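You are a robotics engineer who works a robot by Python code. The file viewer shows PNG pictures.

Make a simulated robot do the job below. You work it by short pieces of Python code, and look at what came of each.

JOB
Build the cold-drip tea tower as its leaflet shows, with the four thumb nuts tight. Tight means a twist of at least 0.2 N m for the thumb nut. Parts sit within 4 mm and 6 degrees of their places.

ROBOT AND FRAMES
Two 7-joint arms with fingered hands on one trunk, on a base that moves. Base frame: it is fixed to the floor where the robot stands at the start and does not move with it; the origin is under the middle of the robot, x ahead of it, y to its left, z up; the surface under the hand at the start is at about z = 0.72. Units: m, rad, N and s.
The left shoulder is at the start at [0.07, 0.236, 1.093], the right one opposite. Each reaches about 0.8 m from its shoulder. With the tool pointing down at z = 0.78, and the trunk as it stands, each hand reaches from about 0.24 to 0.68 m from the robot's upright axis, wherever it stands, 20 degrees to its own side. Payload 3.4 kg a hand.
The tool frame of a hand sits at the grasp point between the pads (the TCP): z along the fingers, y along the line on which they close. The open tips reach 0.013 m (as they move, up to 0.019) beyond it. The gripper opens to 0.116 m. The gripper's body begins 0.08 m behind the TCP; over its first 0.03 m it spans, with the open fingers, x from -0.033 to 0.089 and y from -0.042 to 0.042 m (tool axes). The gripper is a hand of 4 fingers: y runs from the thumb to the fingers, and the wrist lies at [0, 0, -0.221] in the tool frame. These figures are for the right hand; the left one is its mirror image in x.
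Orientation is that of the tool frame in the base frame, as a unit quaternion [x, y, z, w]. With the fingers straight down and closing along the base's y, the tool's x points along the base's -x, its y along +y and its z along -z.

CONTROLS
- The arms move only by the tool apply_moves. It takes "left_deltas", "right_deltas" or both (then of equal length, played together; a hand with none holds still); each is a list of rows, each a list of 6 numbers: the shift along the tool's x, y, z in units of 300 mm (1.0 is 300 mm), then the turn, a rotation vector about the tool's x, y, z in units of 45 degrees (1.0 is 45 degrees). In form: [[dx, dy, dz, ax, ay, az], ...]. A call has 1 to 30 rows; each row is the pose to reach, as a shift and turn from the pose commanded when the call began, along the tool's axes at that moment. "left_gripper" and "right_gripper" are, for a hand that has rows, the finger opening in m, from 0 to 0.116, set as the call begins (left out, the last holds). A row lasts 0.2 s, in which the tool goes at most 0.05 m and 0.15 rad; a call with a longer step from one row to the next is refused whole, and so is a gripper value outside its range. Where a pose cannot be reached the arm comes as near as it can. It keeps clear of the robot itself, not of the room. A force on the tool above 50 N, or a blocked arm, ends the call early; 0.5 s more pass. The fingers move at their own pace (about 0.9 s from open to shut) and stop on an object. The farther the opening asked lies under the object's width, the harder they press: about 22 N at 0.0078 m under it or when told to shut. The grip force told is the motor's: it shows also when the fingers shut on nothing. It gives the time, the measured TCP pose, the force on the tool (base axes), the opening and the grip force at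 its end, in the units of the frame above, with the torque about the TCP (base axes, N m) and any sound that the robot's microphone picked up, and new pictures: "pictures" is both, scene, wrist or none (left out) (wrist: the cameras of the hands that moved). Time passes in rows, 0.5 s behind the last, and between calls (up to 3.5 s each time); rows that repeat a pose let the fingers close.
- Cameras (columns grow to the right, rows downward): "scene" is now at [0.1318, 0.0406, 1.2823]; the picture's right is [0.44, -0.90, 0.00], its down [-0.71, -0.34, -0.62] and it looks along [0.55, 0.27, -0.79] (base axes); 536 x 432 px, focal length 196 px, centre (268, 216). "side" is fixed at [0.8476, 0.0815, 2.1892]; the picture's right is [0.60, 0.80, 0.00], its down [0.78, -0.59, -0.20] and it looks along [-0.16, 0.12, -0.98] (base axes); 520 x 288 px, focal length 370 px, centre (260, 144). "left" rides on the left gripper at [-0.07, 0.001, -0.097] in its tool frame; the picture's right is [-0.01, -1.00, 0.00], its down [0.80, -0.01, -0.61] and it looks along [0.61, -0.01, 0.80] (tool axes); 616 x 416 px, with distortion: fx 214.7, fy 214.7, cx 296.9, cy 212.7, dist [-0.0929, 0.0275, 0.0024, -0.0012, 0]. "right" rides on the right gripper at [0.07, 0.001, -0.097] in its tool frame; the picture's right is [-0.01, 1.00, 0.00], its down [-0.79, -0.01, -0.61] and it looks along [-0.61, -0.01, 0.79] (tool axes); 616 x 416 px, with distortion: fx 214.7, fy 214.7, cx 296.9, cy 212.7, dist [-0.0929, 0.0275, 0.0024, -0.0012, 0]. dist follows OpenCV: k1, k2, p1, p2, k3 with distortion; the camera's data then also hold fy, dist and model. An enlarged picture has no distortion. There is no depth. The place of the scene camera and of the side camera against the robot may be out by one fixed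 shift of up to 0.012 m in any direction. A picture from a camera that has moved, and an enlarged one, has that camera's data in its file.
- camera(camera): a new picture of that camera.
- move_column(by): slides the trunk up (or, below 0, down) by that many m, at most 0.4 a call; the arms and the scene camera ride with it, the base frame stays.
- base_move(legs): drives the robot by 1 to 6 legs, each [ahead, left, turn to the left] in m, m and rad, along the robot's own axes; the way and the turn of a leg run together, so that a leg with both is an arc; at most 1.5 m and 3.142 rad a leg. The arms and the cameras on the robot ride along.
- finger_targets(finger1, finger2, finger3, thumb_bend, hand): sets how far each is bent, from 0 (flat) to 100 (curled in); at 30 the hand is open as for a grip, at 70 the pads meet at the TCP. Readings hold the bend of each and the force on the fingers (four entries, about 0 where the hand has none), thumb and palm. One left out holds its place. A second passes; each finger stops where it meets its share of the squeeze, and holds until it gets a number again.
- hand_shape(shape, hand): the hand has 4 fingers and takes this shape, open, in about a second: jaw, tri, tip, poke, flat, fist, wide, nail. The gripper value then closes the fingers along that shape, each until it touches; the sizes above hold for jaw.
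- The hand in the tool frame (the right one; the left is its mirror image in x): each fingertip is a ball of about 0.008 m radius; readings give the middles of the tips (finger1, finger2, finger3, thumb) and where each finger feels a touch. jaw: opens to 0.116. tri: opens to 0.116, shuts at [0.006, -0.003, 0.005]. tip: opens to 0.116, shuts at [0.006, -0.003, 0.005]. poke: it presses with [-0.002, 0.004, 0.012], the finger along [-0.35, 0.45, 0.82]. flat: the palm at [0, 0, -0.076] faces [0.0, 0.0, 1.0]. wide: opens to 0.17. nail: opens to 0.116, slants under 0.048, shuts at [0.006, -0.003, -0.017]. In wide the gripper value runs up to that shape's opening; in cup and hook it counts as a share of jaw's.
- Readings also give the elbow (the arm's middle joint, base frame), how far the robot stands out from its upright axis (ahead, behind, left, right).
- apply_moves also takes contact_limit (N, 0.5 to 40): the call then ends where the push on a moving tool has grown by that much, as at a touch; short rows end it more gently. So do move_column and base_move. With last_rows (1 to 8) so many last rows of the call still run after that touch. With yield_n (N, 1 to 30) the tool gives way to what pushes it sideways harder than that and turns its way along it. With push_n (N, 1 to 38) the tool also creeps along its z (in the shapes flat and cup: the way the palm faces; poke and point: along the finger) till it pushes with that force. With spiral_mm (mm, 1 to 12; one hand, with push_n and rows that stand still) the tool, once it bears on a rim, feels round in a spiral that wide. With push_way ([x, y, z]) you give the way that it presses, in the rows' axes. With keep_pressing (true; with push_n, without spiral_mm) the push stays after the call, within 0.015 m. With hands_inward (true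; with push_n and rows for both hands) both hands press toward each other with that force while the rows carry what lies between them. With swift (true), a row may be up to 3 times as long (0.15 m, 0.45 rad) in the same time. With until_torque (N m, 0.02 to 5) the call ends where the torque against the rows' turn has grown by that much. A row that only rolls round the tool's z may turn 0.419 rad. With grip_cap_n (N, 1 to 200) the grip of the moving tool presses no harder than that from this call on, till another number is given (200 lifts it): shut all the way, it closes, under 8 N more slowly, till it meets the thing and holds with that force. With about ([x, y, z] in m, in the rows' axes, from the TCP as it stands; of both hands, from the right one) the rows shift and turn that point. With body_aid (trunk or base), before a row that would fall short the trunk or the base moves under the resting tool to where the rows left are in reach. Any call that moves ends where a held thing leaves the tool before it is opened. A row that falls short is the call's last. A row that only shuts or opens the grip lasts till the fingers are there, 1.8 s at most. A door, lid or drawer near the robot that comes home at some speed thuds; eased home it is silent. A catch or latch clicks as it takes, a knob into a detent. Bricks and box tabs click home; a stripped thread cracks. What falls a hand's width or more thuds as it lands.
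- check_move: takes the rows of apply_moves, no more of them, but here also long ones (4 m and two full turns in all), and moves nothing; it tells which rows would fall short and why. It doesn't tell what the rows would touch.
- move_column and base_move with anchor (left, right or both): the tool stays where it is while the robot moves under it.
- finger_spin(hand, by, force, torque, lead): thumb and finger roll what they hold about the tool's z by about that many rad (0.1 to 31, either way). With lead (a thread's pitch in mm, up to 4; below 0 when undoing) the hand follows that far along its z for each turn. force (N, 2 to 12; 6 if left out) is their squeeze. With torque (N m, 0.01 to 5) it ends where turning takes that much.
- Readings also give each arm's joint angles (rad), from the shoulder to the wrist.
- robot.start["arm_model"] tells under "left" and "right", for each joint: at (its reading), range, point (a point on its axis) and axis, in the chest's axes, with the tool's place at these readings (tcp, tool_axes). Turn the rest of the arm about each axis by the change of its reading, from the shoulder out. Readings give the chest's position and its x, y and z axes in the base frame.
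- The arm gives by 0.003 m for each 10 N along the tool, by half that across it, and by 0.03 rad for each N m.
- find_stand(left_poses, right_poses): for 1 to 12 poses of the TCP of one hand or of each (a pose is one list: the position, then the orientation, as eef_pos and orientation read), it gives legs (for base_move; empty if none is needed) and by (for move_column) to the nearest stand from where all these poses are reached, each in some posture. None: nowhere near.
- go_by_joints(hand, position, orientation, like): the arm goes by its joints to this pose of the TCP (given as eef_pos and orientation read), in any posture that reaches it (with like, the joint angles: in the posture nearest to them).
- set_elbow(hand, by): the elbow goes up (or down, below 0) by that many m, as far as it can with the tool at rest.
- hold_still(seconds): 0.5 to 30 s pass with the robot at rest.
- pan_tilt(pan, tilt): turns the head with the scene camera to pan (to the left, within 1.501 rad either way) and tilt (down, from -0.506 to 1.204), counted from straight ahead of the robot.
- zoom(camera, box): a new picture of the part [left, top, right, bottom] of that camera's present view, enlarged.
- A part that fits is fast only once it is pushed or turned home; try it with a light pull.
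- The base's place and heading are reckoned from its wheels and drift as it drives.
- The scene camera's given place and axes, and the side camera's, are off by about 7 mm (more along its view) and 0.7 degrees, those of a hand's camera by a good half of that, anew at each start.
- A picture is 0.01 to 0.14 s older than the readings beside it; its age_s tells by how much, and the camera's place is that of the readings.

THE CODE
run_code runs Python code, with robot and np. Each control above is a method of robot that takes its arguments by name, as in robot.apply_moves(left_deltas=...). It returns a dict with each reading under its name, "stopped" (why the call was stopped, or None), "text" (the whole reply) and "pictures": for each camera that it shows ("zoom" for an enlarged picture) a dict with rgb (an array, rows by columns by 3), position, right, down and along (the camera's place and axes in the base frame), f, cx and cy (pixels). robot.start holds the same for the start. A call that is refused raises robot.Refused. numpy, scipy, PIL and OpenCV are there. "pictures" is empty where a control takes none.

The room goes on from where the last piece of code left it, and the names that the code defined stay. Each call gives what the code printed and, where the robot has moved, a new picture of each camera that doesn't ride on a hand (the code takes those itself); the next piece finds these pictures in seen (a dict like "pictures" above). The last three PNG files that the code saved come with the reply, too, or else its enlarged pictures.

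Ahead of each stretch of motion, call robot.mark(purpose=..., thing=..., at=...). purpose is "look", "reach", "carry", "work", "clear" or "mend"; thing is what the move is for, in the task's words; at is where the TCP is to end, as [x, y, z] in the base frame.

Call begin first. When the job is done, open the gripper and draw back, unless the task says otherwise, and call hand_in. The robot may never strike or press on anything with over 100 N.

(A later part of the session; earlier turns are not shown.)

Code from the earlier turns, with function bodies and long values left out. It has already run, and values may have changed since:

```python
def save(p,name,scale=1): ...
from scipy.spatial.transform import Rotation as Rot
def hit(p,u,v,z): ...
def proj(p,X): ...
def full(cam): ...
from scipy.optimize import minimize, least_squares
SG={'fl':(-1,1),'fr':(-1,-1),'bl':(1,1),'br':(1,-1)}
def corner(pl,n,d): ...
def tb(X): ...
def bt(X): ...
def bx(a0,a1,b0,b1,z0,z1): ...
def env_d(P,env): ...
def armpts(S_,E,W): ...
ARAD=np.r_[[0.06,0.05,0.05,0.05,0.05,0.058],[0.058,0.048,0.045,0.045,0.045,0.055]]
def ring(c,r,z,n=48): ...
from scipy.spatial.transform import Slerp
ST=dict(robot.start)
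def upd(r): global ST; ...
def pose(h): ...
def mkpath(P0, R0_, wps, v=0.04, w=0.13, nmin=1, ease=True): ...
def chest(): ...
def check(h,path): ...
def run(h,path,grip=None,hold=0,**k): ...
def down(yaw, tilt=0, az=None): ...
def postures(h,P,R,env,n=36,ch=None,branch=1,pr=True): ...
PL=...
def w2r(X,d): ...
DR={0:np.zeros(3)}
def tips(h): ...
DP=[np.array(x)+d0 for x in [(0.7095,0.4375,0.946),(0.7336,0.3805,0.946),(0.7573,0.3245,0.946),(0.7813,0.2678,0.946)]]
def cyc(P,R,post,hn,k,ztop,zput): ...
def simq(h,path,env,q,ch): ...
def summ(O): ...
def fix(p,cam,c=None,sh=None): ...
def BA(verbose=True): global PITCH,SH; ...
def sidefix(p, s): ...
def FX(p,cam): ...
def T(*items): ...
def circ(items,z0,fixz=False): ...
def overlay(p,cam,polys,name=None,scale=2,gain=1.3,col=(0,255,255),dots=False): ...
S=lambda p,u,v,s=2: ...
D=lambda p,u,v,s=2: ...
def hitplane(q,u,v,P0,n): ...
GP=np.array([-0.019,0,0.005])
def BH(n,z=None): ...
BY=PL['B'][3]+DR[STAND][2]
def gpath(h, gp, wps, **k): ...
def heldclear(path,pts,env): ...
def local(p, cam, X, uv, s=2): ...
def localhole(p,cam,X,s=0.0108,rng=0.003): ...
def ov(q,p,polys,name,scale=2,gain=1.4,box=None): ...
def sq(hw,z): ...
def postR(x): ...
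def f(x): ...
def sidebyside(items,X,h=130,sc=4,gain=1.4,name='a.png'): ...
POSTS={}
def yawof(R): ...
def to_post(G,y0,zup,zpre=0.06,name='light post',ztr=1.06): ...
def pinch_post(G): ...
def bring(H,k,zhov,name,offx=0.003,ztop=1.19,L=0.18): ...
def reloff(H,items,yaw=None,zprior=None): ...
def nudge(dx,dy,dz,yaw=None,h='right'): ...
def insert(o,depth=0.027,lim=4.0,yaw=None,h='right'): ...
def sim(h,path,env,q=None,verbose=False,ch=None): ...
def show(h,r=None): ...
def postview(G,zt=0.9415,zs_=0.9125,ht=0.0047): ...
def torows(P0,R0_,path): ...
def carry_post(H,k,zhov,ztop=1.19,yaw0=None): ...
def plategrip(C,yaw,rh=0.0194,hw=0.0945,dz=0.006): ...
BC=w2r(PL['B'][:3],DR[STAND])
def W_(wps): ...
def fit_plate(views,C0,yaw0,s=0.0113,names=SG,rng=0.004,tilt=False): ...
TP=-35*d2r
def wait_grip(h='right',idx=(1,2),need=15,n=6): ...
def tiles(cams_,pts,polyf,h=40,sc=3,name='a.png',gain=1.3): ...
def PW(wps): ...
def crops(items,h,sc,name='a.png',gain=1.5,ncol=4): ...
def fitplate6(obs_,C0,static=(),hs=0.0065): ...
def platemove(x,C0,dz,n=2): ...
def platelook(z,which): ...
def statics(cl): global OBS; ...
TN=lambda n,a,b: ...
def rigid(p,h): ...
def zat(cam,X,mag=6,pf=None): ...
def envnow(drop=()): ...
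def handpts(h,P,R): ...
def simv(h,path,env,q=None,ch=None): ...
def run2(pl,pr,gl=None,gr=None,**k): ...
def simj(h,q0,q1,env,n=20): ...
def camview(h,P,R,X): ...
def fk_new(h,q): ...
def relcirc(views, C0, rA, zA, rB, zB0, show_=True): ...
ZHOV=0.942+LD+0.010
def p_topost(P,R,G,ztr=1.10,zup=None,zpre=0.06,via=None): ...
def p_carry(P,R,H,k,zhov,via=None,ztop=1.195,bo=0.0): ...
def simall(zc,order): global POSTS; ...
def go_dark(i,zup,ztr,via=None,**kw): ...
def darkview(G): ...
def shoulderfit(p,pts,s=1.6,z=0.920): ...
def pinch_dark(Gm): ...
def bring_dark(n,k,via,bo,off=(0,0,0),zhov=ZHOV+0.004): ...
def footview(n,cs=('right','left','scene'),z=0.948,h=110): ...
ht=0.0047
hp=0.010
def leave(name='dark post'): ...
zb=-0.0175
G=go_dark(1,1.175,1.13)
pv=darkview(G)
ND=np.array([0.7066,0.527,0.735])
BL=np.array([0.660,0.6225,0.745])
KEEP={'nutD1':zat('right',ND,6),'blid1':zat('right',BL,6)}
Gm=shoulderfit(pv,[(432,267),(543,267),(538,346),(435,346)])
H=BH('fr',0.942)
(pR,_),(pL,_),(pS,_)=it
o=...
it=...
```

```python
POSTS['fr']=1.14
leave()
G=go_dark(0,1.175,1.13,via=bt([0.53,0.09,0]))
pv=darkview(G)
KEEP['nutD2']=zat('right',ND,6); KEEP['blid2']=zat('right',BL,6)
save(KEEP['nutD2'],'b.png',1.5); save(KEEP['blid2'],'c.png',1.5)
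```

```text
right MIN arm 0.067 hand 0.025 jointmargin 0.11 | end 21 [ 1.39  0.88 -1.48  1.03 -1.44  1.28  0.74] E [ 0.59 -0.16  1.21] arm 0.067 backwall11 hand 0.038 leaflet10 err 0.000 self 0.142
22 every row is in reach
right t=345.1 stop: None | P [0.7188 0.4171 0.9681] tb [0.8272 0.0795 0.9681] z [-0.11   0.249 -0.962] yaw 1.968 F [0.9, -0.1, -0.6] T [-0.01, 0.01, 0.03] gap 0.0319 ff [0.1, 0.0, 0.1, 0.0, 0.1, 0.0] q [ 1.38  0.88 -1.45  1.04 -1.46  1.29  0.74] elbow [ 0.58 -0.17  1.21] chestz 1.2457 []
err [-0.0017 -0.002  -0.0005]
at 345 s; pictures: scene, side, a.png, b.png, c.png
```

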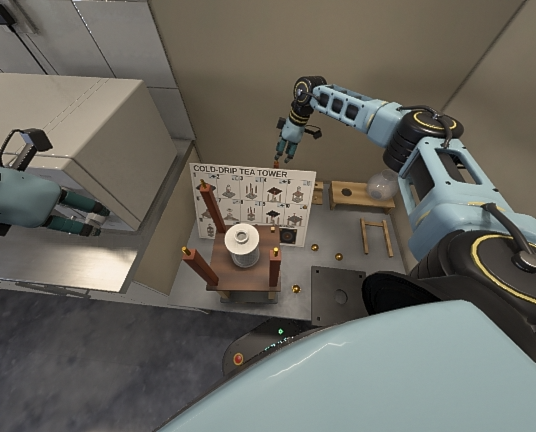

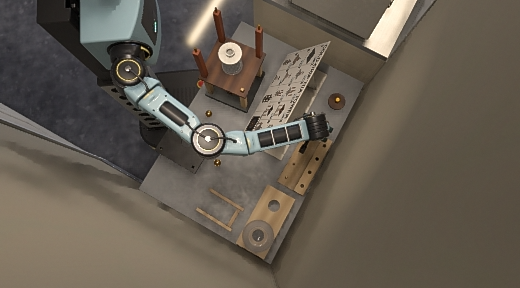

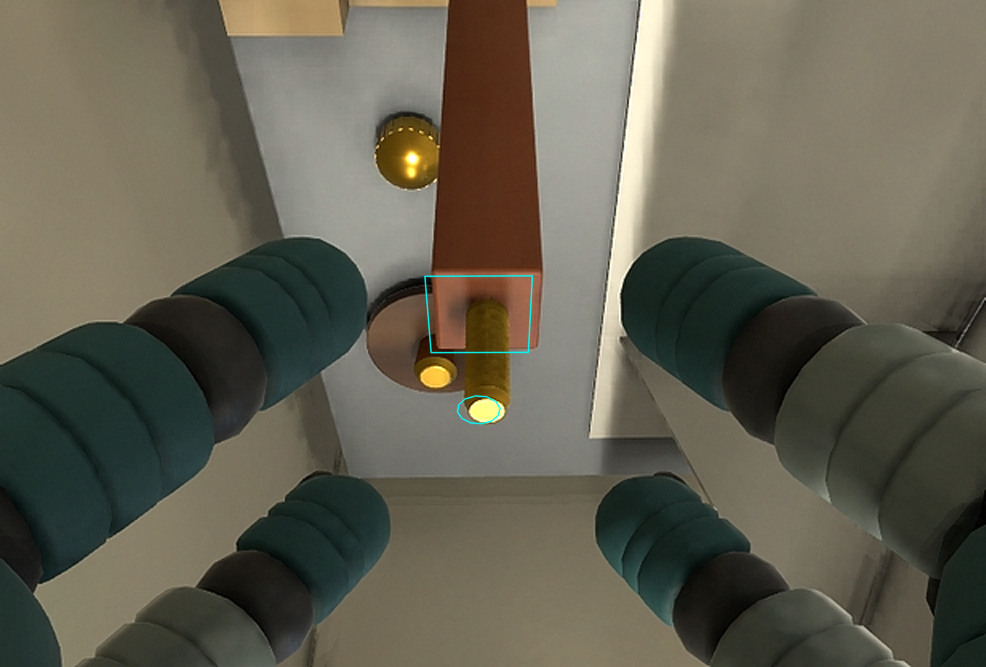

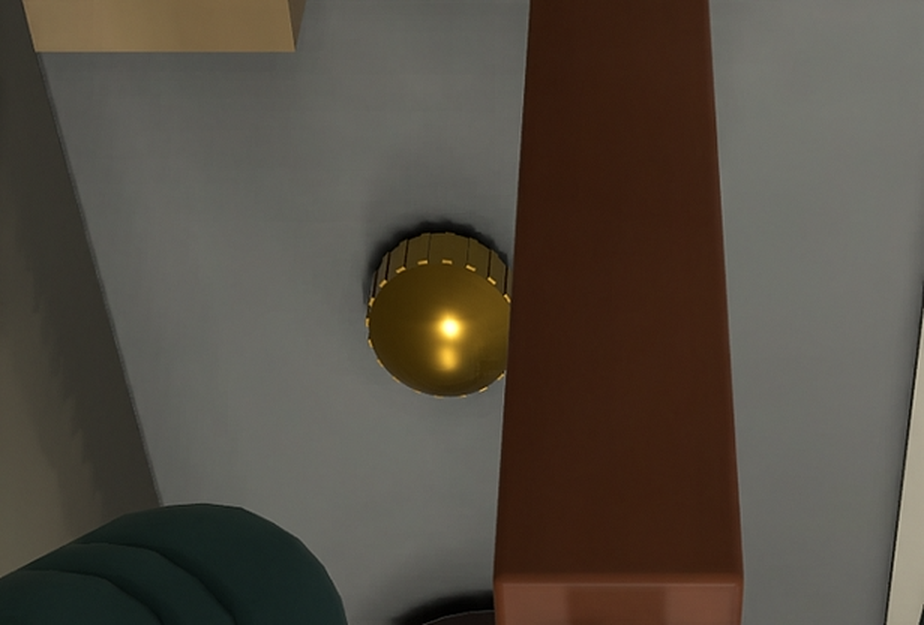

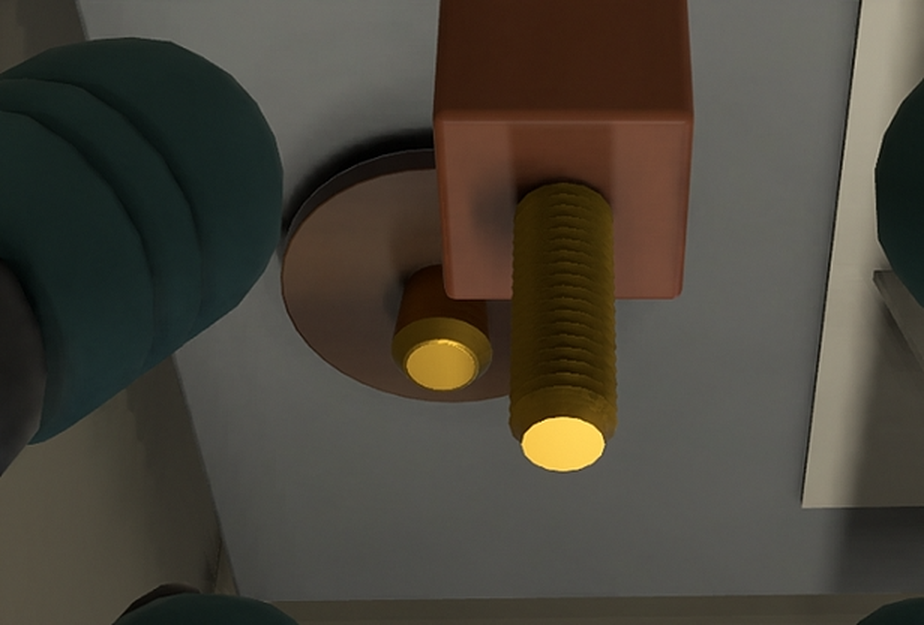

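```python
Gm=shoulderfit(pv,[(432,270),(543,270),(538,349),(436,349)]); print(Gm-G)
if pinch_dark(Gm) and bring_dark('br',1,None,0.0,off=(0.001,0.001,0),zhov=ZHOV+0.001):
    it,px=footview('br',z=0.945)
```

```text
sides [0.0198 0.0199 0.0198 0.0203]
[-0.0009 -0.0017  0.011 ]
err [ 0.0012  0.0017 -0.0016] [-0.7, 1.0, -0.2] [0.0, 0.0, 0.1, 0.1, 0.0, 0.0]
grip [0.0, 16.6, 16.7, 0.2, 0.0, 0.1] [[0.0191, 0.0062, 0.0035], [-0.0193, 0.0147, 0.0044], [-0.0182, -0.015, 0.0039], [0.018, -0.0039, 0.0032]] [None, [-0.0186, 0.0106, 0.0048], [-0.0191, -0.0096, 0.0039], None] [0.2, 0.6, -0.8]
right MIN arm 0.066 hand 0.036 jointmargin 0.16 | end 18 [ 1.7   1.35 -1.31  2.35 -1.27  1.54  1.56] E [ 0.54 -0.28  1.26] arm 0.086 rightwall5 hand 0.089 post_fr8 err 0.000 self 0.158
19 {'leaflet': 0.025, 'tower': 0.064, 'post_br': 0.046, 'chamberT': 0.052} every row is in reach
right t=352.8 stop: None | P [0.4565 0.2892 1.1326] tb [0.5355 0.0726 1.1326] z [-0.123  0.248 -0.961] yaw 2.075 F [-0.4, -0.4, -1.2] T [-0.04, -0.04, 0.02] gap 0.0053 ff [0.0, 20.3, 20.4, 0.0, 0.0, 0.0] q [ 1.76  1.35 -1.36  2.36 -1.27  1.53  1.58] elbow [ 0.53 -0.28  1.27] chestz 1.2436 []
err [-0.0023 -0.0006 -0.001 ]
at 353 s; pictures: scene, side, a.png
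```

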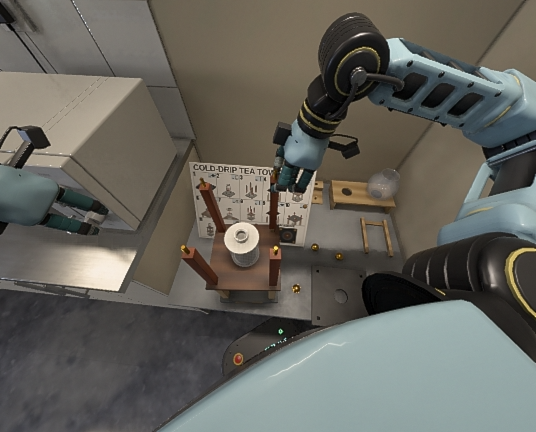

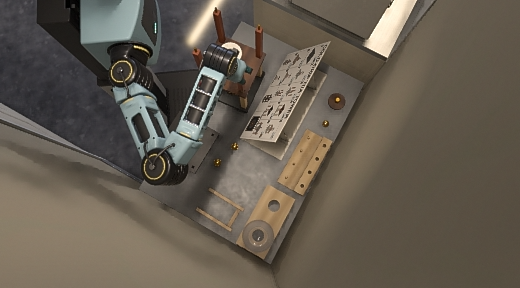

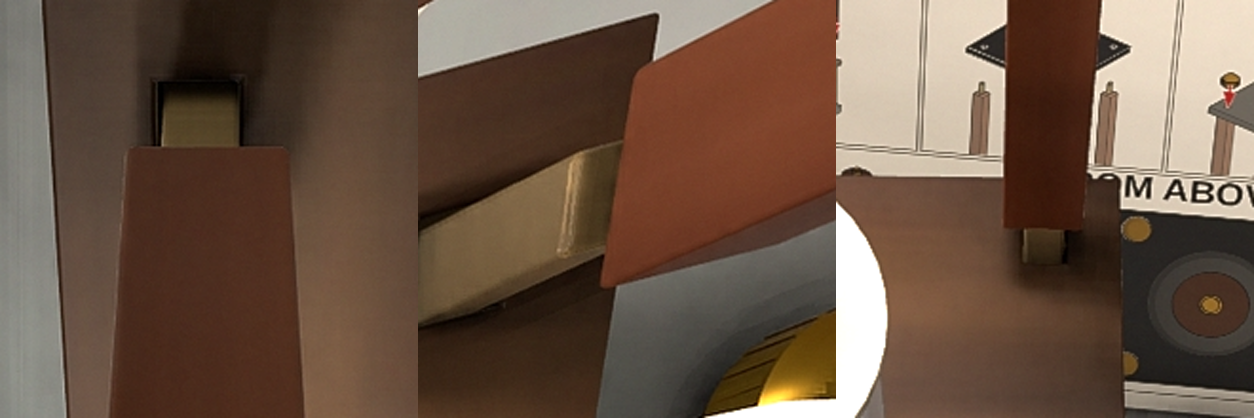

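```python
H=BH('br',0.942); (pR,_),(pL,_),(pS,_)=it
o=reloff(H,[(pR,'right',(200.5,79),(0,-0.0062,zb),(207.5,147),(0,-hp,0)),
 (pL,'left',(568,156),(ht,ht,0),(637,71),(hp,hp,0)),(pL,'left',(560,257),(-ht,ht,0),(602,288),(-hp,hp,0)),
 (pS,'scene',(1043,264),(-0.005,0,zb),(1043.5,228),(-hp,0,0))])
if np.abs(o[:2]).max()<0.003 and o[2]>0.006:
    insert(o,depth=0.037,lim=4.0); it,px=footview('br',z=0.93)
```

```text
offset (plate axes) [-0.0011  0.0006  0.0118] res [ 0.5 -0.1 -3.8 -4.2  3.6  3.1 -0.4  2.8]
stopped in row 10 (right hand): the force on the tool changed by as much as was asked; the commanded pose now lies on the row's line, as far along as the tool got | P [0.4589 0.2896 1.1051] moved [ 0.0024  0.0004 -0.0275] F [-0.9, -0.4, 1.9] [0.0, 20.5, 20.6, 0.1, 0.0, 0.0]
at 355 s; pictures: scene, side, a.png
```

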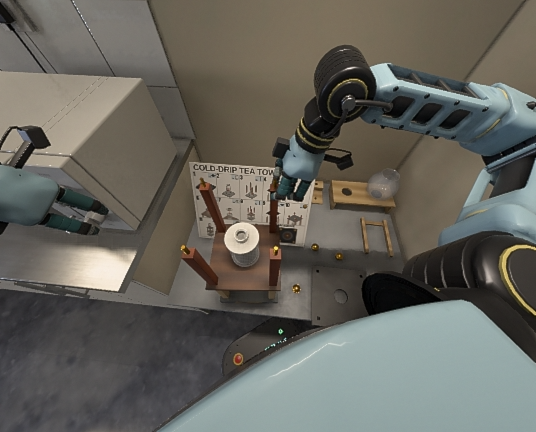

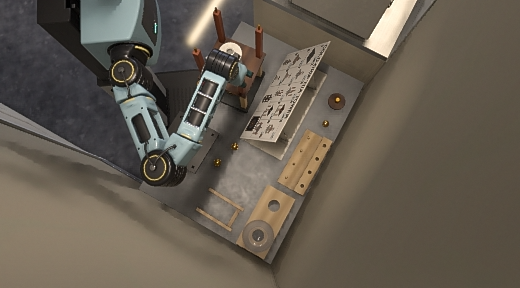

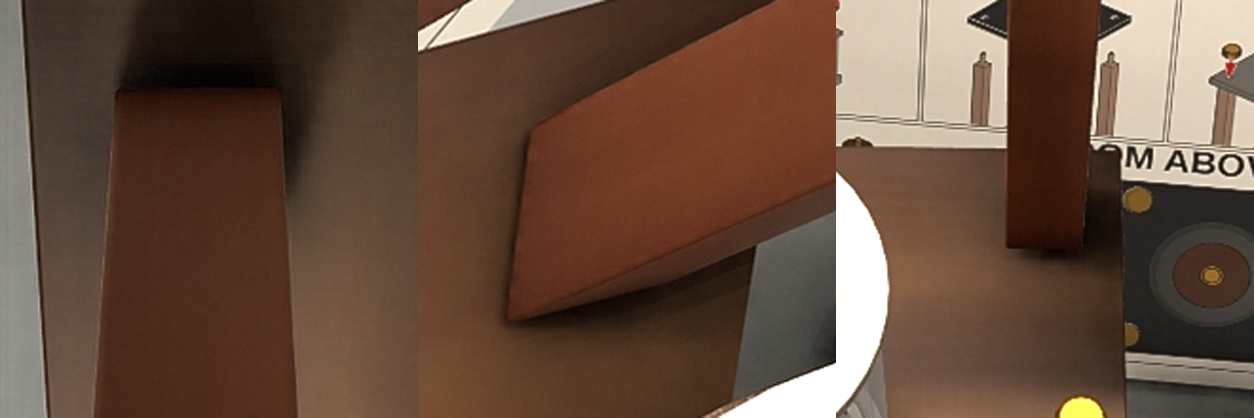

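```python
POSTS['br']=1.14
print(PL['K'],TP, DR[2]); KC=w2r(np.array(PL['K'][:3]),DR[2]); KY=PL['K'][3]-DR[2][2] if False else None
c_=[w2r(corner(PL['K'],n,0.15),DR[2]) for n in ('fl','bl')]; KY=np.arctan2(*(c_[1]-c_[0])[1::-1]); print(KC,tb(KC),KY)
envP=envnow(['dark']); 
def pgrip(C,yaw,e,s,tilt=np.radians(35),rh=0.0225,hw=0.095,dz=0.006):
    # edge e (0 front,1 right,2 back,3 left), side s: hand yaw = edge yaw + s*90deg ; rear pair pinches
    ye=yaw+e*np.pi/2; g=plategrip(C,ye,rh,hw,dz); R=down(ye+s*np.pi/2,-tilt); return g-R@GP,R
o_c,Rb_c=chest()
TOPK=np.r_[BC[:2],1.127]
for e in range(4):
  for s in (1,-1):
    line=''
    for zc in (1.245,1.30,1.36,1.42):
        out=[]
        for C,yw in ((KC,KY),(TOPK,BY)):
            P,R=pgrip(C,yw,e,s); L=postures('right',P,R,envP,n=36,ch=(np.r_[o_c[:2],zc],Rb_c),pr=False)
            Hh,hr=handpts('right',P,R); dh=(env_d(tb(Hh),envP)-hr[:,None])[:7].min()
            out.append(max([min(d,ds+0.0,margin(q)*0.25,dh) for q,d,ds,_ in L],default=-1))
        line+=' | %.2f: %.3f %.3f'%(zc,*out)
    print(e,s,line)
```

```text
[0.4332 0.0356 0.7479 0.4082] -0.6108652381980153 [-0.0021 -0.0033 -0.0061]
[0.4301 0.0327 0.7479] [ 0.4045 -0.1496  0.7479] 0.4021070027722938
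0 1  | 1.25: 0.042 0.045 | 1.30: 0.042 0.045 | 1.36: 0.042 0.045 | 1.42: 0.042 0.045
0 -1  | 1.25: 0.028 -1.000 | 1.30: 0.044 -1.000 | 1.36: 0.067 -1.000 | 1.42: 0.079 -1.000
1 1  | 1.25: 0.055 -1.000 | 1.30: 0.071 -1.000 | 1.36: 0.072 -1.000 | 1.42: 0.079 -1.000
1 -1  | 1.25: 0.044 0.032 | 1.30: 0.074 0.032 | 1.36: 0.079 0.032 | 1.42: 0.079 0.037
2 1  | 1.25: 0.033 0.038 | 1.30: 0.050 0.029 | 1.36: 0.074 0.032 | 1.42: 0.079 0.045
2 -1  | 1.25: 0.050 0.046 | 1.30: 0.050 0.046 | 1.36: 0.050 0.046 | 1.42: 0.050 0.046
3 1  | 1.25: 0.079 0.045 | 1.30: 0.079 0.045 | 1.36: 0.079 0.045 | 1.42: 0.079 0.045
3 -1  | 1.25: 0.052 0.046 | 1.30: 0.066 0.046 | 1.36: 0.077 0.046 | 1.42: 0.079 0.046
at 355 s; pictures: none, as the robot has not moved
```

```python
def simq(h,path,q,ch):
    o,Rb=ch; q=np.array(q,float); out=[]
    for p,R in path:
        pc_,Rc=Rb.T@(p-o),Rb.T@R
        for it_ in range(40):
            P,Rq,S_,E,W,J=fkc(h,q); e=np.r_[pc_-P,Rot.from_matrix(Rc@Rq.T).as_rotvec()]
            if np.abs(e).max()<2e-4: break
            dq=J.T@np.linalg.solve(J@J.T+1e-5*np.eye(6),e); dq*=min(1,0.04/np.abs(dq).max()); q=q+dq
        out.append((q.copy(),armpts(S_,E,W)[0]@Rb.T+o,np.abs(e).max()))
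    return out
def score(h,path,q,ch,env,held=None,skip=(0,0),other=None):
    o,Rb=ch; S=simq(h,path,q,ch); r={'arm':9,'hand':9,'mar':9,'self':9,'err':0,'heldenv':9,'heldarm':9,'other':9}
    for i,((p,R),(qq,A,e)) in enumerate(zip(path,S)):
        r['arm']=min(r['arm'],(env_d(tb(A),env)-ARAD[:,None]).min()); Hh,hr=handpts(h,p,R)
        inner=skip[0]<=i<len(path)-skip[1]
        r['hand']=min(r['hand'],(env_d(tb(Hh),env)-hr[:,None])[:11 if inner else 7].min()); r['mar']=min(r['mar'],margin(qq)); r['err']=max(r['err'],e)
        r['self']=min(r['self'],(sdbox((A[3:]-o)@Rb,[0.005,0,-0.045],[0.13,0.165,0.125])-ARAD[3:]).min(),(sdbox((Hh-o)@Rb,[0.005,0,-0.045],[0.13,0.165,0.125])-hr).min())
        if other is not None: r['other']=min(r['other'],(np.linalg.norm(np.r_[A,Hh][:,None]-other[0],axis=-1)-np.r_[ARAD,hr][:,None]-other[1]).min())
        if held is not None:
            X=p+held@R.T
            if inner: r['heldenv']=min(r['heldenv'],env_d(tb(X),env).min())
            r['heldarm']=min(r['heldarm'],(np.linalg.norm(X[:,None]-A,axis=-1)-ARAD).min(),sdbox((X-o)@Rb,[0.005,0,-0.045],[0.13,0.165,0.125]).min())
    return {k:round(float(v),3) for k,v in r.items() if v!=9},S[-1][0]
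def otherpts(h,dz=0):
    o,Rb=chest(); P,R=pose(h); _,_,S_,E,W,_=fkc(h,np.array(ST[h+'_joint angles'])); A=armpts(S_,E,W)[0]@Rb.T+o; Hh,hr=handpts(h,P,R)
    return np.r_[A,Hh,[P]]+[0,0,dz],np.r_[ARAD,hr,0.025]
print(ARAD)
envP=envnow(['dark']); envP['kplate']=bx(0.31,0.50,-0.245,-0.055,0.72,0.748)
envC=envnow(['dark'])
def platepath(e1,s,e2,rise=(0.58,-0.13),zhov=1.162):
    Pg,Rg=pgrip(KC,KY,e1,s); Cl=Rg.T@(KC-Pg); dy=BY+e2*np.pi/2-(KY+e1*np.pi/2); dy=(dy+np.pi)%(2*np.pi)-np.pi
    def wp(C,t): R=Rz(dy*t)@Rg; return (np.asarray(C)-R@Cl,R)
    wps=[wp(KC+[0,0,0.05],0),wp(bt([rise[0]-0.07,rise[1]-0.01,0.92]),0.1),wp(bt([rise[0],rise[1],1.09]),0.35),wp(bt([rise[0]-0.005,rise[1]+0.07,1.178]),0.55),wp(bt([0.51,0.09,1.182]),0.85),wp(np.r_[BC[:2],1.176],1),wp(np.r_[BC[:2],zhov],1)]
    pts=np.array([[x_,y_,z_] for x_ in np.linspace(-.095,.095,7) for y_ in np.linspace(-.095,.095,7) for z_ in (0,-0.011)])@Rz(KY).T+KC
    return mkpath(Pg,Rg,wps),(pts-Pg)@Rg
def toplate(P,R,e1,s,via):
    Pg,Rg=pgrip(KC,KY,e1,s); sl=Slerp([0,1],Rot.from_matrix([R,Rg])); f=lambda t:sl(t).as_matrix()
    return [(P,R)]*2+mkpath(P,R,[(P+[0,0,0.06],R),(bt([via[0],via[1],1.16]),f(0.3)),(bt([via[0]-0.02,via[1]-0.06,1.02]),f(0.65)),(Pg+[0,0,0.12]+bt([0.03,0,0]),f(1)),(Pg+[0,0,0.04],Rg),(Pg,Rg)])
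P,R=pose('right'); qn=np.array(ST['right_joint angles'])
for zc in (1.245,1.33):
  ch=(np.r_[o_c[:2],zc],Rb_c); oth=otherpts('left',zc-o_c[2])
  for e1,s in [(0,1),(3,1),(1,-1),(2,-1),(3,-1),(1,1)]:
    a=toplate(P+[0,0,zc-o_c[2]],R,e1,s,(0.60,-0.04)); ra,qa=score('right',a,qn,ch,envP,skip=(4,3)); print(zc,(e1,s),'to',ra,qa.round(2))
    if ra['mar']<0: continue
    for de in (-1,0,1):
        b,held=platepath(e1,s,(e1+de)%4); rb,qb=score('right',b,qa,ch,envC,held,skip=(1,2),other=oth)
        if rb['mar']>-0.1 and rb['err']<0.01: print('      ->',(e1+de)%4,rb,qb.round(2),len(b))
```

```text
[0.06  0.05  0.05  0.05  0.05  0.058 0.058 0.048 0.045 0.045 0.045 0.055]
1.245 (0, 1) to {'arm': 0.03, 'hand': 0.038, 'mar': -0.172, 'self': -0.003, 'err': 0.0} [ 0.77  0.93 -2.16  2.18 -2.4   1.53  2.29]
1.245 (3, 1) to {'arm': 0.021, 'hand': 0.038, 'mar': 0.097, 'self': 0.117, 'err': 0.0} [ 1.02  1.28 -2.12  1.96 -1.49  0.83  2.66]
1.245 (1, -1) to {'arm': -0.013, 'hand': 0.038, 'mar': 0.095, 'self': 0.157, 'err': 0.0} [ 1.18  1.55 -2.41  1.92 -1.42  0.8   2.28]
1.245 (2, -1) to {'arm': 0.038, 'hand': 0.038, 'mar': 0.054, 'self': 0.103, 'err': 0.0} [ 0.95  1.1  -2.07  2.05 -2.26  1.45  1.9 ]
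1.245 (3, -1) to {'arm': -0.013, 'hand': 0.038, 'mar': -0.589, 'self': -0.001, 'err': 0.0} [ 0.67  0.94 -2.31  2.22 -3.41  1.67  1.07]
1.245 (1, 1) to {'arm': -0.019, 'hand': 0.038, 'mar': -1.17, 'self': 0.085, 'err': 0.0} [ 1.7   2.74 -3.1   2.17 -4.03  0.56  0.2 ]
1.33 (0, 1) to {'arm': 0.041, 'hand': 0.047, 'mar': 0.079, 'self': 0.047, 'err': 0.0} [ 0.64  0.75 -2.13  1.81 -2.41  1.36  2.23]
1.33 (3, 1) to {'arm': 0.033, 'hand': 0.056, 'mar': 0.126, 'self': 0.153, 'err': 0.0} [ 0.81  1.03 -2.06  1.61 -1.35  0.7   2.49]
      -> 0 {'arm': 0.068, 'hand': 0.059, 'mar': -0.091, 'self': 0.08, 'err': 0.0, 'heldenv': 0.028, 'heldarm': 0.072, 'other': 0.044} [ 1.67  0.2  -1.59  1.86 -1.1   2.04  2.26] 21
1.33 (1, -1) to {'arm': 0.011, 'hand': 0.056, 'mar': 0.126, 'self': 0.157, 'err': 0.0} [ 0.81  1.21 -2.24  1.56 -1.13  0.6   2.09]
1.33 (2, -1) to {'arm': 0.041, 'hand': 0.055, 'mar': 0.126, 'self': 0.138, 'err': 0.0} [ 0.79  0.88 -2.07  1.69 -2.27  1.27  1.89]
      -> 3 {'arm': 0.042, 'hand': 0.048, 'mar': -0.069, 'self': 0.078, 'err': 0.0, 'heldenv': 0.029, 'heldarm': 0.071, 'other': 0.088} [ 1.7   0.25 -1.58  2.15 -1.88  1.97  0.77] 23
1.33 (3, -1) to {'arm': 0.0, 'hand': 0.056, 'mar': -0.548, 'self': 0.041, 'err': 0.0} [ 0.54  0.76 -2.25  1.85 -3.38  1.51  1.17]
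1.33 (1, 1) to {'arm': -0.008, 'hand': 0.056, 'mar': -0.914, 'self': 0.106, 'err': 0.0} [ 0.55  0.9  -2.51  1.81 -3.57  1.44  1.43]
at 355 s; pictures: none, as the robot has not moved
```

```python
for zc in (1.38,1.425):
  ch=(np.r_[o_c[:2],zc],Rb_c); oth=otherpts('left',zc-o_c[2])
  for e1,s in [(0,1),(3,1),(2,-1),(1,-1)]:
    a=toplate(P+[0,0,zc-o_c[2]],R,e1,s,(0.62,-0.02)); ra,qa=score('right',a,qn,ch,envP,skip=(4,3)); print(zc,(e1,s),'to',ra,qa.round(2))
    if ra['mar']<0: continue
    for de in (-1,0,1):
      for rise in [(0.58,-0.13),(0.62,-0.12)]:
        b,held=platepath(e1,s,(e1+de)%4,rise); rb,qb=score('right',b,qa,ch,envC,held,skip=(1,2),other=oth)
        if rb['mar']>-0.1 and rb['err']<0.01: print('      ->',(e1+de)%4,rise,rb,qb.round(2),len(b))
```

```text
1.38 (0, 1) to {'arm': 0.042, 'hand': 0.047, 'mar': 0.126, 'self': 0.087, 'err': 0.0} [ 0.56  0.63 -2.11  1.56 -2.39  1.25  2.17]
1.38 (3, 1) to {'arm': 0.056, 'hand': 0.056, 'mar': 0.126, 'self': 0.136, 'err': 0.0} [ 0.66  0.88 -1.98  1.35 -1.24  0.68  2.34]
      -> 0 (0.58, -0.13) {'arm': 0.079, 'hand': 0.059, 'mar': 0.004, 'self': 0.081, 'err': 0.0, 'heldenv': 0.028, 'heldarm': 0.078, 'other': 0.033} [ 1.57  0.2  -1.66  1.86 -1.23  1.98  2.24] 21
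      -> 0 (0.62, -0.12) {'arm': 0.087, 'hand': 0.059, 'mar': -0.019, 'self': 0.08, 'err': 0.0, 'heldenv': 0.029, 'heldarm': 0.078, 'other': 0.033} [ 1.59  0.2  -1.67  1.86 -1.22  1.97  2.24] 22
1.38 (2, -1) to {'arm': 0.05, 'hand': 0.055, 'mar': 0.126, 'self': 0.12, 'err': 0.0} [ 0.7   0.74 -2.07  1.43 -2.24  1.16  1.86]
      -> 3 (0.58, -0.13) {'arm': 0.042, 'hand': 0.048, 'mar': 0.033, 'self': 0.078, 'err': 0.0, 'heldenv': 0.029, 'heldarm': 0.077, 'other': 0.1} [ 1.61  0.24 -1.69  2.15 -2.    1.91  0.81] 23
      -> 3 (0.62, -0.12) {'arm': 0.045, 'hand': 0.051, 'mar': 0.049, 'self': 0.078, 'err': 0.0, 'heldenv': 0.029, 'heldarm': 0.077, 'other': 0.1} [ 1.62  0.24 -1.7   2.15 -2.    1.91  0.82] 24
1.38 (1, -1) to {'arm': 0.034, 'hand': 0.056, 'mar': 0.126, 'self': 0.154, 'err': 0.0} [ 0.59  1.04 -2.09  1.3  -0.99  0.6   1.94]
1.425 (0, 1) to {'arm': 0.042, 'hand': 0.047, 'mar': 0.126, 'self': 0.088, 'err': 0.0} [ 0.47  0.51 -2.1   1.3  -2.35  1.14  2.1 ]
      -> 0 (0.58, -0.13) {'arm': 0.044, 'hand': 0.05, 'mar': -0.044, 'self': 0.079, 'err': 0.0, 'heldenv': 0.029, 'heldarm': 0.107, 'other': 0.029} [ 1.4   0.2  -1.65  1.83 -1.4   2.01  2.24] 22
      -> 0 (0.62, -0.12) {'arm': 0.041, 'hand': 0.046, 'mar': -0.049, 'self': 0.079, 'err': 0.0, 'heldenv': 0.029, 'heldarm': 0.106, 'other': 0.029} [ 1.41  0.2  -1.65  1.83 -1.39  2.    2.24] 23
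1.425 (3, 1) to {'arm': 0.058, 'hand': 0.056, 'mar': 0.126, 'self': 0.116, 'err': 0.0} [ 0.53  0.72 -1.9   1.05 -1.13  0.71  2.16]
      -> 0 (0.58, -0.13) {'arm': 0.091, 'hand': 0.059, 'mar': 0.063, 'self': 0.079, 'err': 0.0, 'heldenv': 0.028, 'heldarm': 0.104, 'other': 0.029} [ 1.5   0.19 -1.73  1.83 -1.33  1.92  2.22] 21
      -> 0 (0.62, -0.12) {'arm': 0.087, 'hand': 0.059, 'mar': 0.074, 'self': 0.079, 'err': 0.0, 'heldenv': 0.029, 'heldarm': 0.104, 'other': 0.029} [ 1.51  0.19 -1.74  1.83 -1.32  1.91  2.21] 22
1.425 (2, -1) to {'arm': 0.05, 'hand': 0.055, 'mar': 0.126, 'self': 0.099, 'err': 0.0} [ 0.6   0.59 -2.06  1.15 -2.19  1.06  1.78]
      -> 2 (0.58, -0.13) {'arm': 0.055, 'hand': 0.058, 'mar': -0.068, 'self': 0.092, 'err': 0.0, 'heldenv': 0.029, 'heldarm': 0.107, 'other': 0.057} [ 1.45  0.33 -1.65  1.61 -1.53  2.05  1.84] 22
      -> 2 (0.62, -0.12) {'arm': 0.051, 'hand': 0.057, 'mar': -0.065, 'self': 0.092, 'err': 0.0, 'heldenv': 0.029, 'heldarm': 0.106, 'other': 0.057} [ 1.46  0.33 -1.66  1.61 -1.53  2.04  1.84] 23
      -> 3 (0.58, -0.13) {'arm': 0.042, 'hand': 0.048, 'mar': 0.099, 'self': 0.078, 'err': 0.0, 'heldenv': 0.029, 'heldarm': 0.104, 'other': 0.096} [ 1.54  0.22 -1.79  2.12 -2.12  1.86  0.84] 23
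      -> 3 (0.62, -0.12) {'arm': 0.045, 'hand': 0.051, 'mar': 0.105, 'self': 0.078, 'err': 0.0, 'heldenv': 0.029, 'heldarm': 0.103, 'other': 0.096} [ 1.55  0.22 -1.8   2.12 -2.11  1.85  0.84] 24
1.425 (1, -1) to {'arm': 0.056, 'hand': 0.056, 'mar': 0.126, 'self': 0.135, 'err': 0.0} [ 0.43  0.86 -1.95  0.99 -0.87  0.66  1.79]
      -> 2 (0.58, -0.13) {'arm': 0.057, 'hand': 0.058, 'mar': -0.027, 'self': 0.092, 'err': 0.0, 'heldenv': 0.028, 'heldarm': 0.105, 'other': 0.057} [ 1.5   0.33 -1.7   1.61 -1.5   2.01  1.84] 23
      -> 2 (0.62, -0.12) {'arm': 0.083, 'hand': 0.059, 'mar': 0.006, 'self': 0.092, 'err': 0.0, 'heldenv': 0.029, 'heldarm': 0.105, 'other': 0.057} [ 1.53  0.32 -1.75  1.61 -1.46  1.98  1.83] 24
at 355 s; pictures: none, as the robot has not moved
```

```python
P,R=pose('right')
robot.mark(purpose='clear',thing='dark post',at=[float(P[0]),float(P[1]),float(P[2])+0.178])
r=run('right',[(P,R)],grip=0.04); print(ST['right_finger forces'],ST['right_fingertips'])
if max(ST['right_finger forces'])<0.5:
    r=upd(robot.move_column(by=float(1.422-chest()[0][2]))); show('right'); show('left')
ST_={n:BH(n,1.14) for n in SG}
tl=tiles(['left','scene','side'],ST_,lambda n,X:[ring(X,0.003,1.14,12),np.r_[X[:2],1.1165]+sq(0.01,0)@Rz(BY).T],h=50,sc=3)
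```

```text
[0.0, 0.0, 0.1, 0.1, 0.1, 0.0] [[0.0196, 0.028, 0.0045], [-0.019, 0.0292, 0.0057], [-0.0189, -0.029, 0.0054], [0.0195, -0.0284, 0.0058]]
right t=359.2 stop: None | P [0.4581 0.2891 1.2828] tb [0.5369 0.0718 1.2828] z [-0.126  0.247 -0.961] yaw 2.077 F [0.3, 0.0, -0.2] T [-0.01, -0.04, -0.02] gap 0.0403 ff [0.0, 0.0, 0.0, 0.0, 0.1, 0.1] q [ 1.69  1.38 -1.4   2.4  -1.35  1.47  1.56] elbow [ 0.53 -0.29  1.44] chestz 1.4221 []
left t=359.2 stop: None | P [0.2014 0.5443 1.3241] tb [0.41   0.4108 1.3241] z [ 0.262  0.073 -0.962] yaw 0.280 F [0.2, -0.3, 0.7] T [0.02, 0.01, -0.05] gap 0.0142 ff [0.0, 0.0, 0.0, 0.0, 0.0, 0.0] q [ 1.58  0.92 -1.19  2.04 -1.49  1.65 -1.19] elbow [0.09 0.55 1.44] chestz 1.4221 []
at 359 s; pictures: scene, side, a.png
```

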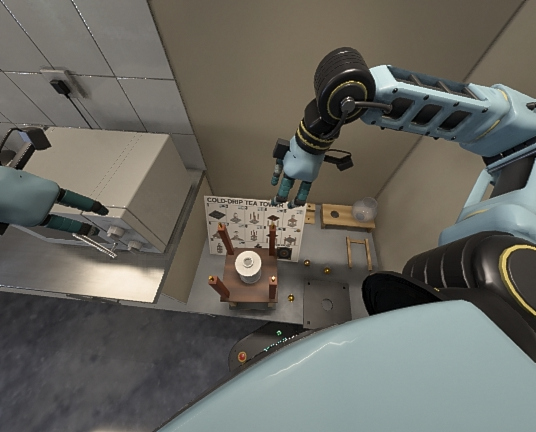

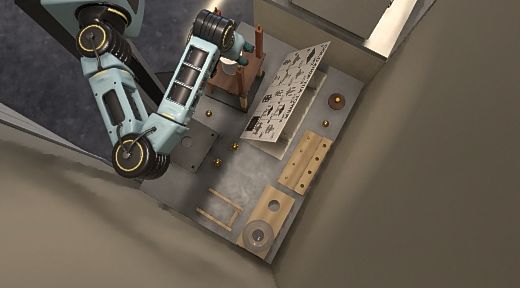

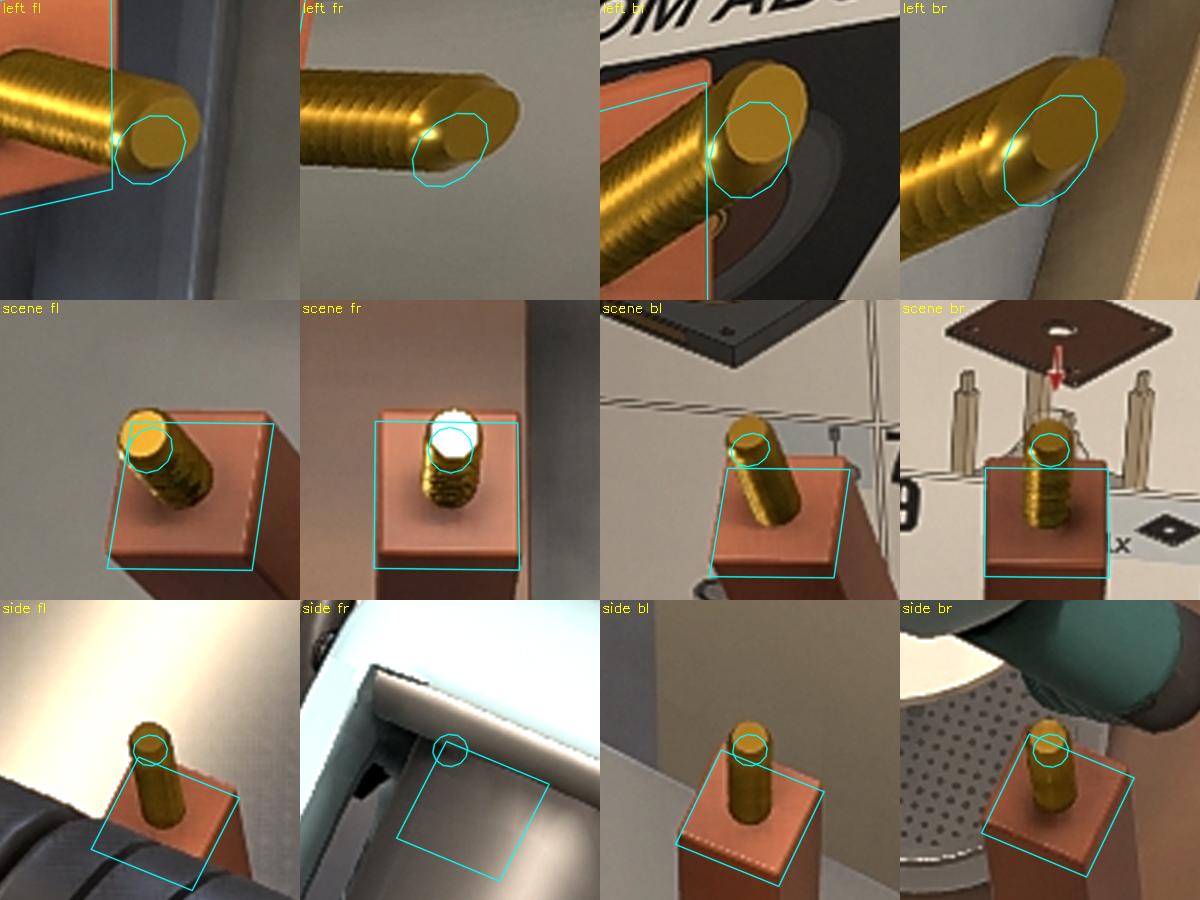

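```python
obsS={'left':{'fl':(166,132),'fr':(181,122),'bl':(167,113),'br':(178,113)},'scene':{'fl':(145,133),'fr':(153,133),'bl':(148,132),'br':(150,132)},'side':{'fl':(147,138),'bl':(149,135),'br':(148,136)}}
SUV={}
for c in obsS:
    for n,(a,b) in obsS[c].items():
        p=tl[c,n]; q=FX(p,c); u0,v0=(proj(q,ST_[n])*3).astype(int); SUV[c,n]=(p,np.array([u0-150+a+0.5,v0-150+b+0.5])/3)
for n in SG:
    X,e=T(*[(SUV[c,n][0],c,1,*SUV[c,n][1]) for c in obsS if (c,n) in SUV]); print(n,(X-ST_[n]).round(4),e)
ZS=1.142; DC={}
for c in obsS:
    def f(x):
        r=[]
        for n in obsS[c]:
            q=dict(FX(SUV[c,n][0],c)); q['position']=np.array(q['position'])+x; r+=list(proj(q,BH(n,ZS))-SUV[c,n][1])
        return r+list(x/0.003)
    r=least_squares(f,np.zeros(3),x_scale=0.001); DC[c]=r.x; print(c,r.x.round(4),r.fun.round(1))
print(hit(FX(SUV['scene','fl'][0],'scene'),0,0,1) is not None)
save(full('left'),'a.png',1.6); save(full('right'),'b.png',1.6)
REFP={}
for c,Xs in {'left':[bt([0.456,0.25,0.92]),bt([0.6,0.33,0.75]),bt([0.40,0.33,0.73]),bt([0.66,0.2,0.86])],'scene':[bt([0.456,0.16,0.92]),bt([0.55,-0.1,0.73]),bt([0.6,0.36,0.8]),bt([0.45,0.55,0.95]),bt([0.35,0.3,0.72])]}.items():
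    REFP[c]=[(zat(c,X,4),X) for X in Xs]
```

```text
fl [0.0009 0.0006 0.0033] [0.0011 0.0002 0.0013]
fr [0.002  0.0006 0.0014] [0.0002 0.0002]
bl [0.0004 0.0006 0.0039] [0.0009 0.0007 0.0009]
br [0.0001 0.0009 0.0033] [0.0011 0.001  0.0012]
left [-0.002   0.0001  0.0014] [-0.  -1.2 -2.3  1.4  0.6  0.9  1.3 -1.  -0.7  0.   0.5]
scene [-0.0012 -0.0005 -0.0013] [ 0.3  0.1 -0.5  0.1 -0.2 -0.1  0.3 -0.  -0.4 -0.2 -0.4]
side [ 0.0014 -0.0007  0.0001] [ 0.2 -0.7 -0.3  0.3  0.1  0.4  0.5 -0.2  0. ]
True
at 359 s; pictures: a.png, b.png
```

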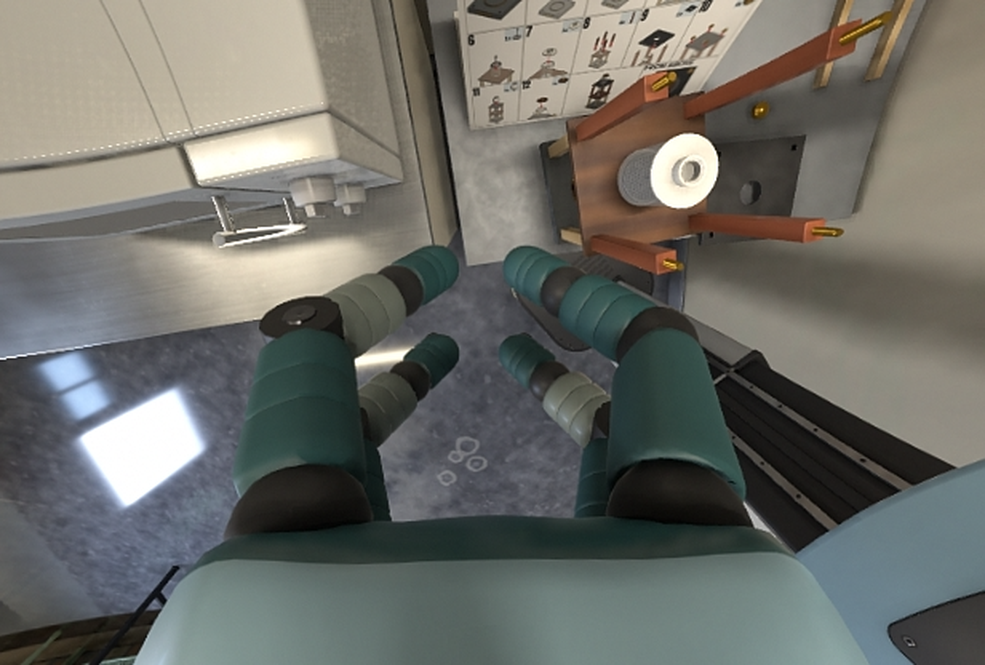

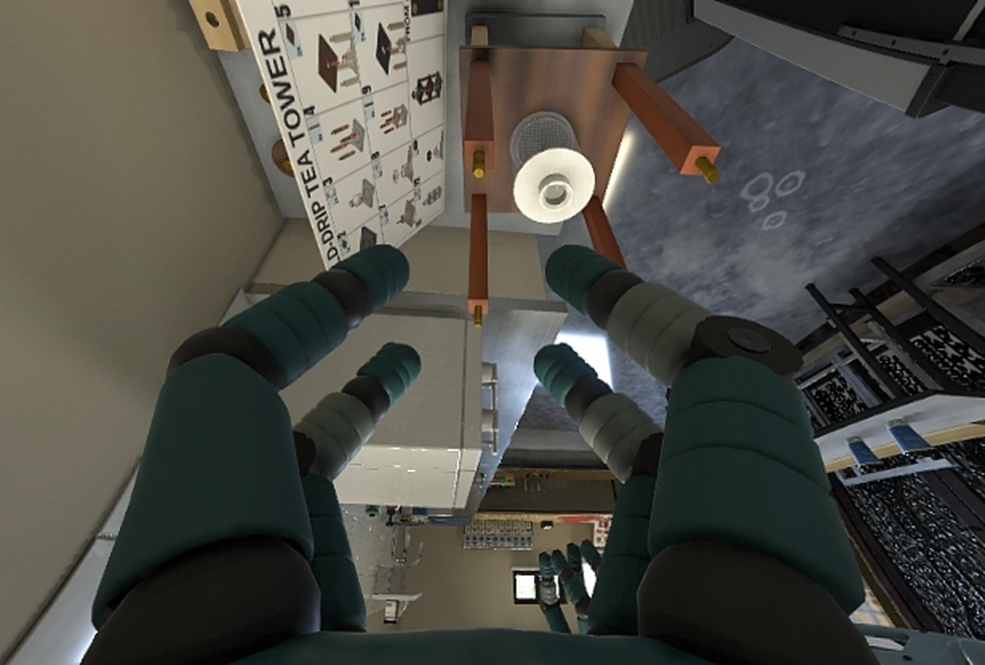

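```python
P,R=pose('right'); qn=np.array(ST['right_joint angles']); ch=chest(); oth=otherpts('left')
Pg,Rg=pgrip(KC,KY,2,-1); sl=Slerp([0,1],Rot.from_matrix([R,Rg])); f=lambda t:sl(t).as_matrix()
print(tb(Pg), Rot.from_matrix(R.T@Rg).magnitude())
a=mkpath(P,R,[(bt([0.62,0.0,1.19]),f(0.25)),(bt([0.60,-0.08,1.02]),f(0.6)),(Pg+[0,0,0.12]+bt([0.035,0,0]),f(0.95)),(Pg+[0,0,0.04],Rg)])
ra,qa=score('right',a,qn,ch,envP); print(ra,qa.round(2),len(a)); sim('right',a,envP,verbose=True); print(check('right',a))
```

```text
[ 0.4629 -0.1639  0.7569] 0.8971657915332625
{'arm': 0.062, 'hand': 0.056, 'mar': 0.159, 'self': 0.119, 'err': 0.0} [ 0.7   0.73 -2.07  1.42 -2.24  1.15  1.86] 18
0 [ 1.67  1.4  -1.43  2.35 -1.37  1.48  1.49] E [ 0.53 -0.29  1.43] arm 0.076 rightwall5 hand 0.159 post_br10 err 0.000 self 0.171
3 [ 1.55  1.45 -1.55  2.18 -1.55  1.5   1.27] E [ 0.52 -0.3   1.42] arm 0.068 rightwall5 hand 0.109 post_br8 err 0.000 self 0.181
6 [ 1.38  1.41 -1.72  2.13 -1.8   1.42  1.32] E [ 0.52 -0.29  1.4 ] arm 0.074 rightwall5 hand 0.090 post_br8 err 0.000 self 0.179
9 [ 1.21  1.31 -1.88  2.02 -2.02  1.32  1.44] E [ 0.53 -0.28  1.38] arm 0.086 post_br11 hand 0.080 post_br6 err 0.000 self 0.174
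12 [ 1.02  1.19 -2.02  1.94 -2.21  1.28  1.66] E [ 0.54 -0.26  1.35] arm 0.074 post_br11 hand 0.079 post_br0 err 0.000 self 0.166
15 [ 0.79  0.87 -2.08  1.61 -2.25  1.21  1.84] E [ 0.53 -0.2   1.27] arm 0.077 post_br11 hand 0.082 post_br0 err 0.000 self 0.136
17 [ 0.7   0.73 -2.07  1.42 -2.24  1.15  1.86] E [ 0.52 -0.18  1.24] arm 0.062 tower11 hand 0.056 kplate8 err 0.000 self 0.119
MIN arm 0.062 hand 0.056 jointmargin 0.16
every row is in reach
at 359 s; pictures: scene, side
```

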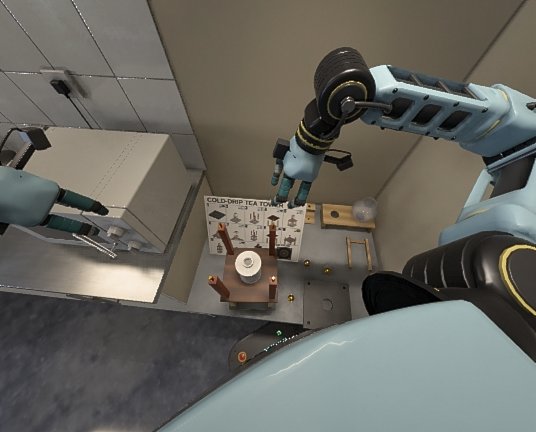

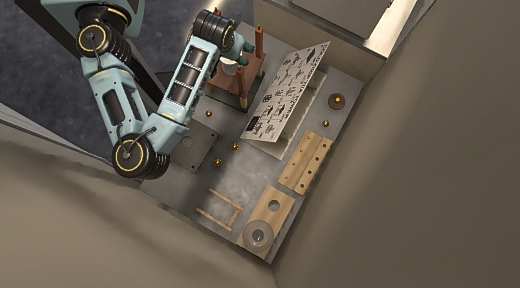

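```python
robot.mark(purpose='reach',thing='black plate',at=[float(x_) for x_ in Pg])
r=run('right',a,grip=0.085); show('right'); print('err',pose('right')[0]-a[-1][0]); print(ST['right_fingertips'])
pk=zat('right',KC+bt([0.04,0,0]),1.3)
def platepolys(C,yaw,hw=0.095,rh=0.0225,hs=0.005):
    return [C+sq(hw,0)@Rz(yaw).T,ring(C,rh,C[2])]+[corner([*C,yaw],n,0.15)+sq(hs,0)@Rz(yaw).T for n in SG]
overlay(pk,'right',platepolys(KC,KY),'a.png',1.7,1.6)
pk2=zat('right',KC+bt([0.05,0,0]),2.6); overlay(pk2,'right',platepolys(KC,KY),'b.png',1.7,1.8)
```

```text
right t=363.9 stop: None | P [0.4879 0.0422 0.7982] tb [ 0.4611 -0.165   0.7982] z [ 0.222 -0.525 -0.822] yaw 1.981 F [0.9, 0.3, 0.0] T [-0.04, 0.01, 0.0] gap 0.0854 ff [0.1, 0.0, 0.1, 0.0, 0.1, 0.0] q [ 0.69  0.74 -2.06  1.44 -2.25  1.16  1.85] elbow [ 0.51 -0.18  1.25] chestz 1.4219 []
err [-0.0012 -0.0018  0.0013]
[[0.0186, 0.0507, 0.0048], [-0.0186, 0.0503, 0.0046], [-0.0187, -0.0496, 0.0048], [0.0175, -0.0508, 0.0048]]
at 364 s; pictures: scene, side, a.png, b.png
```

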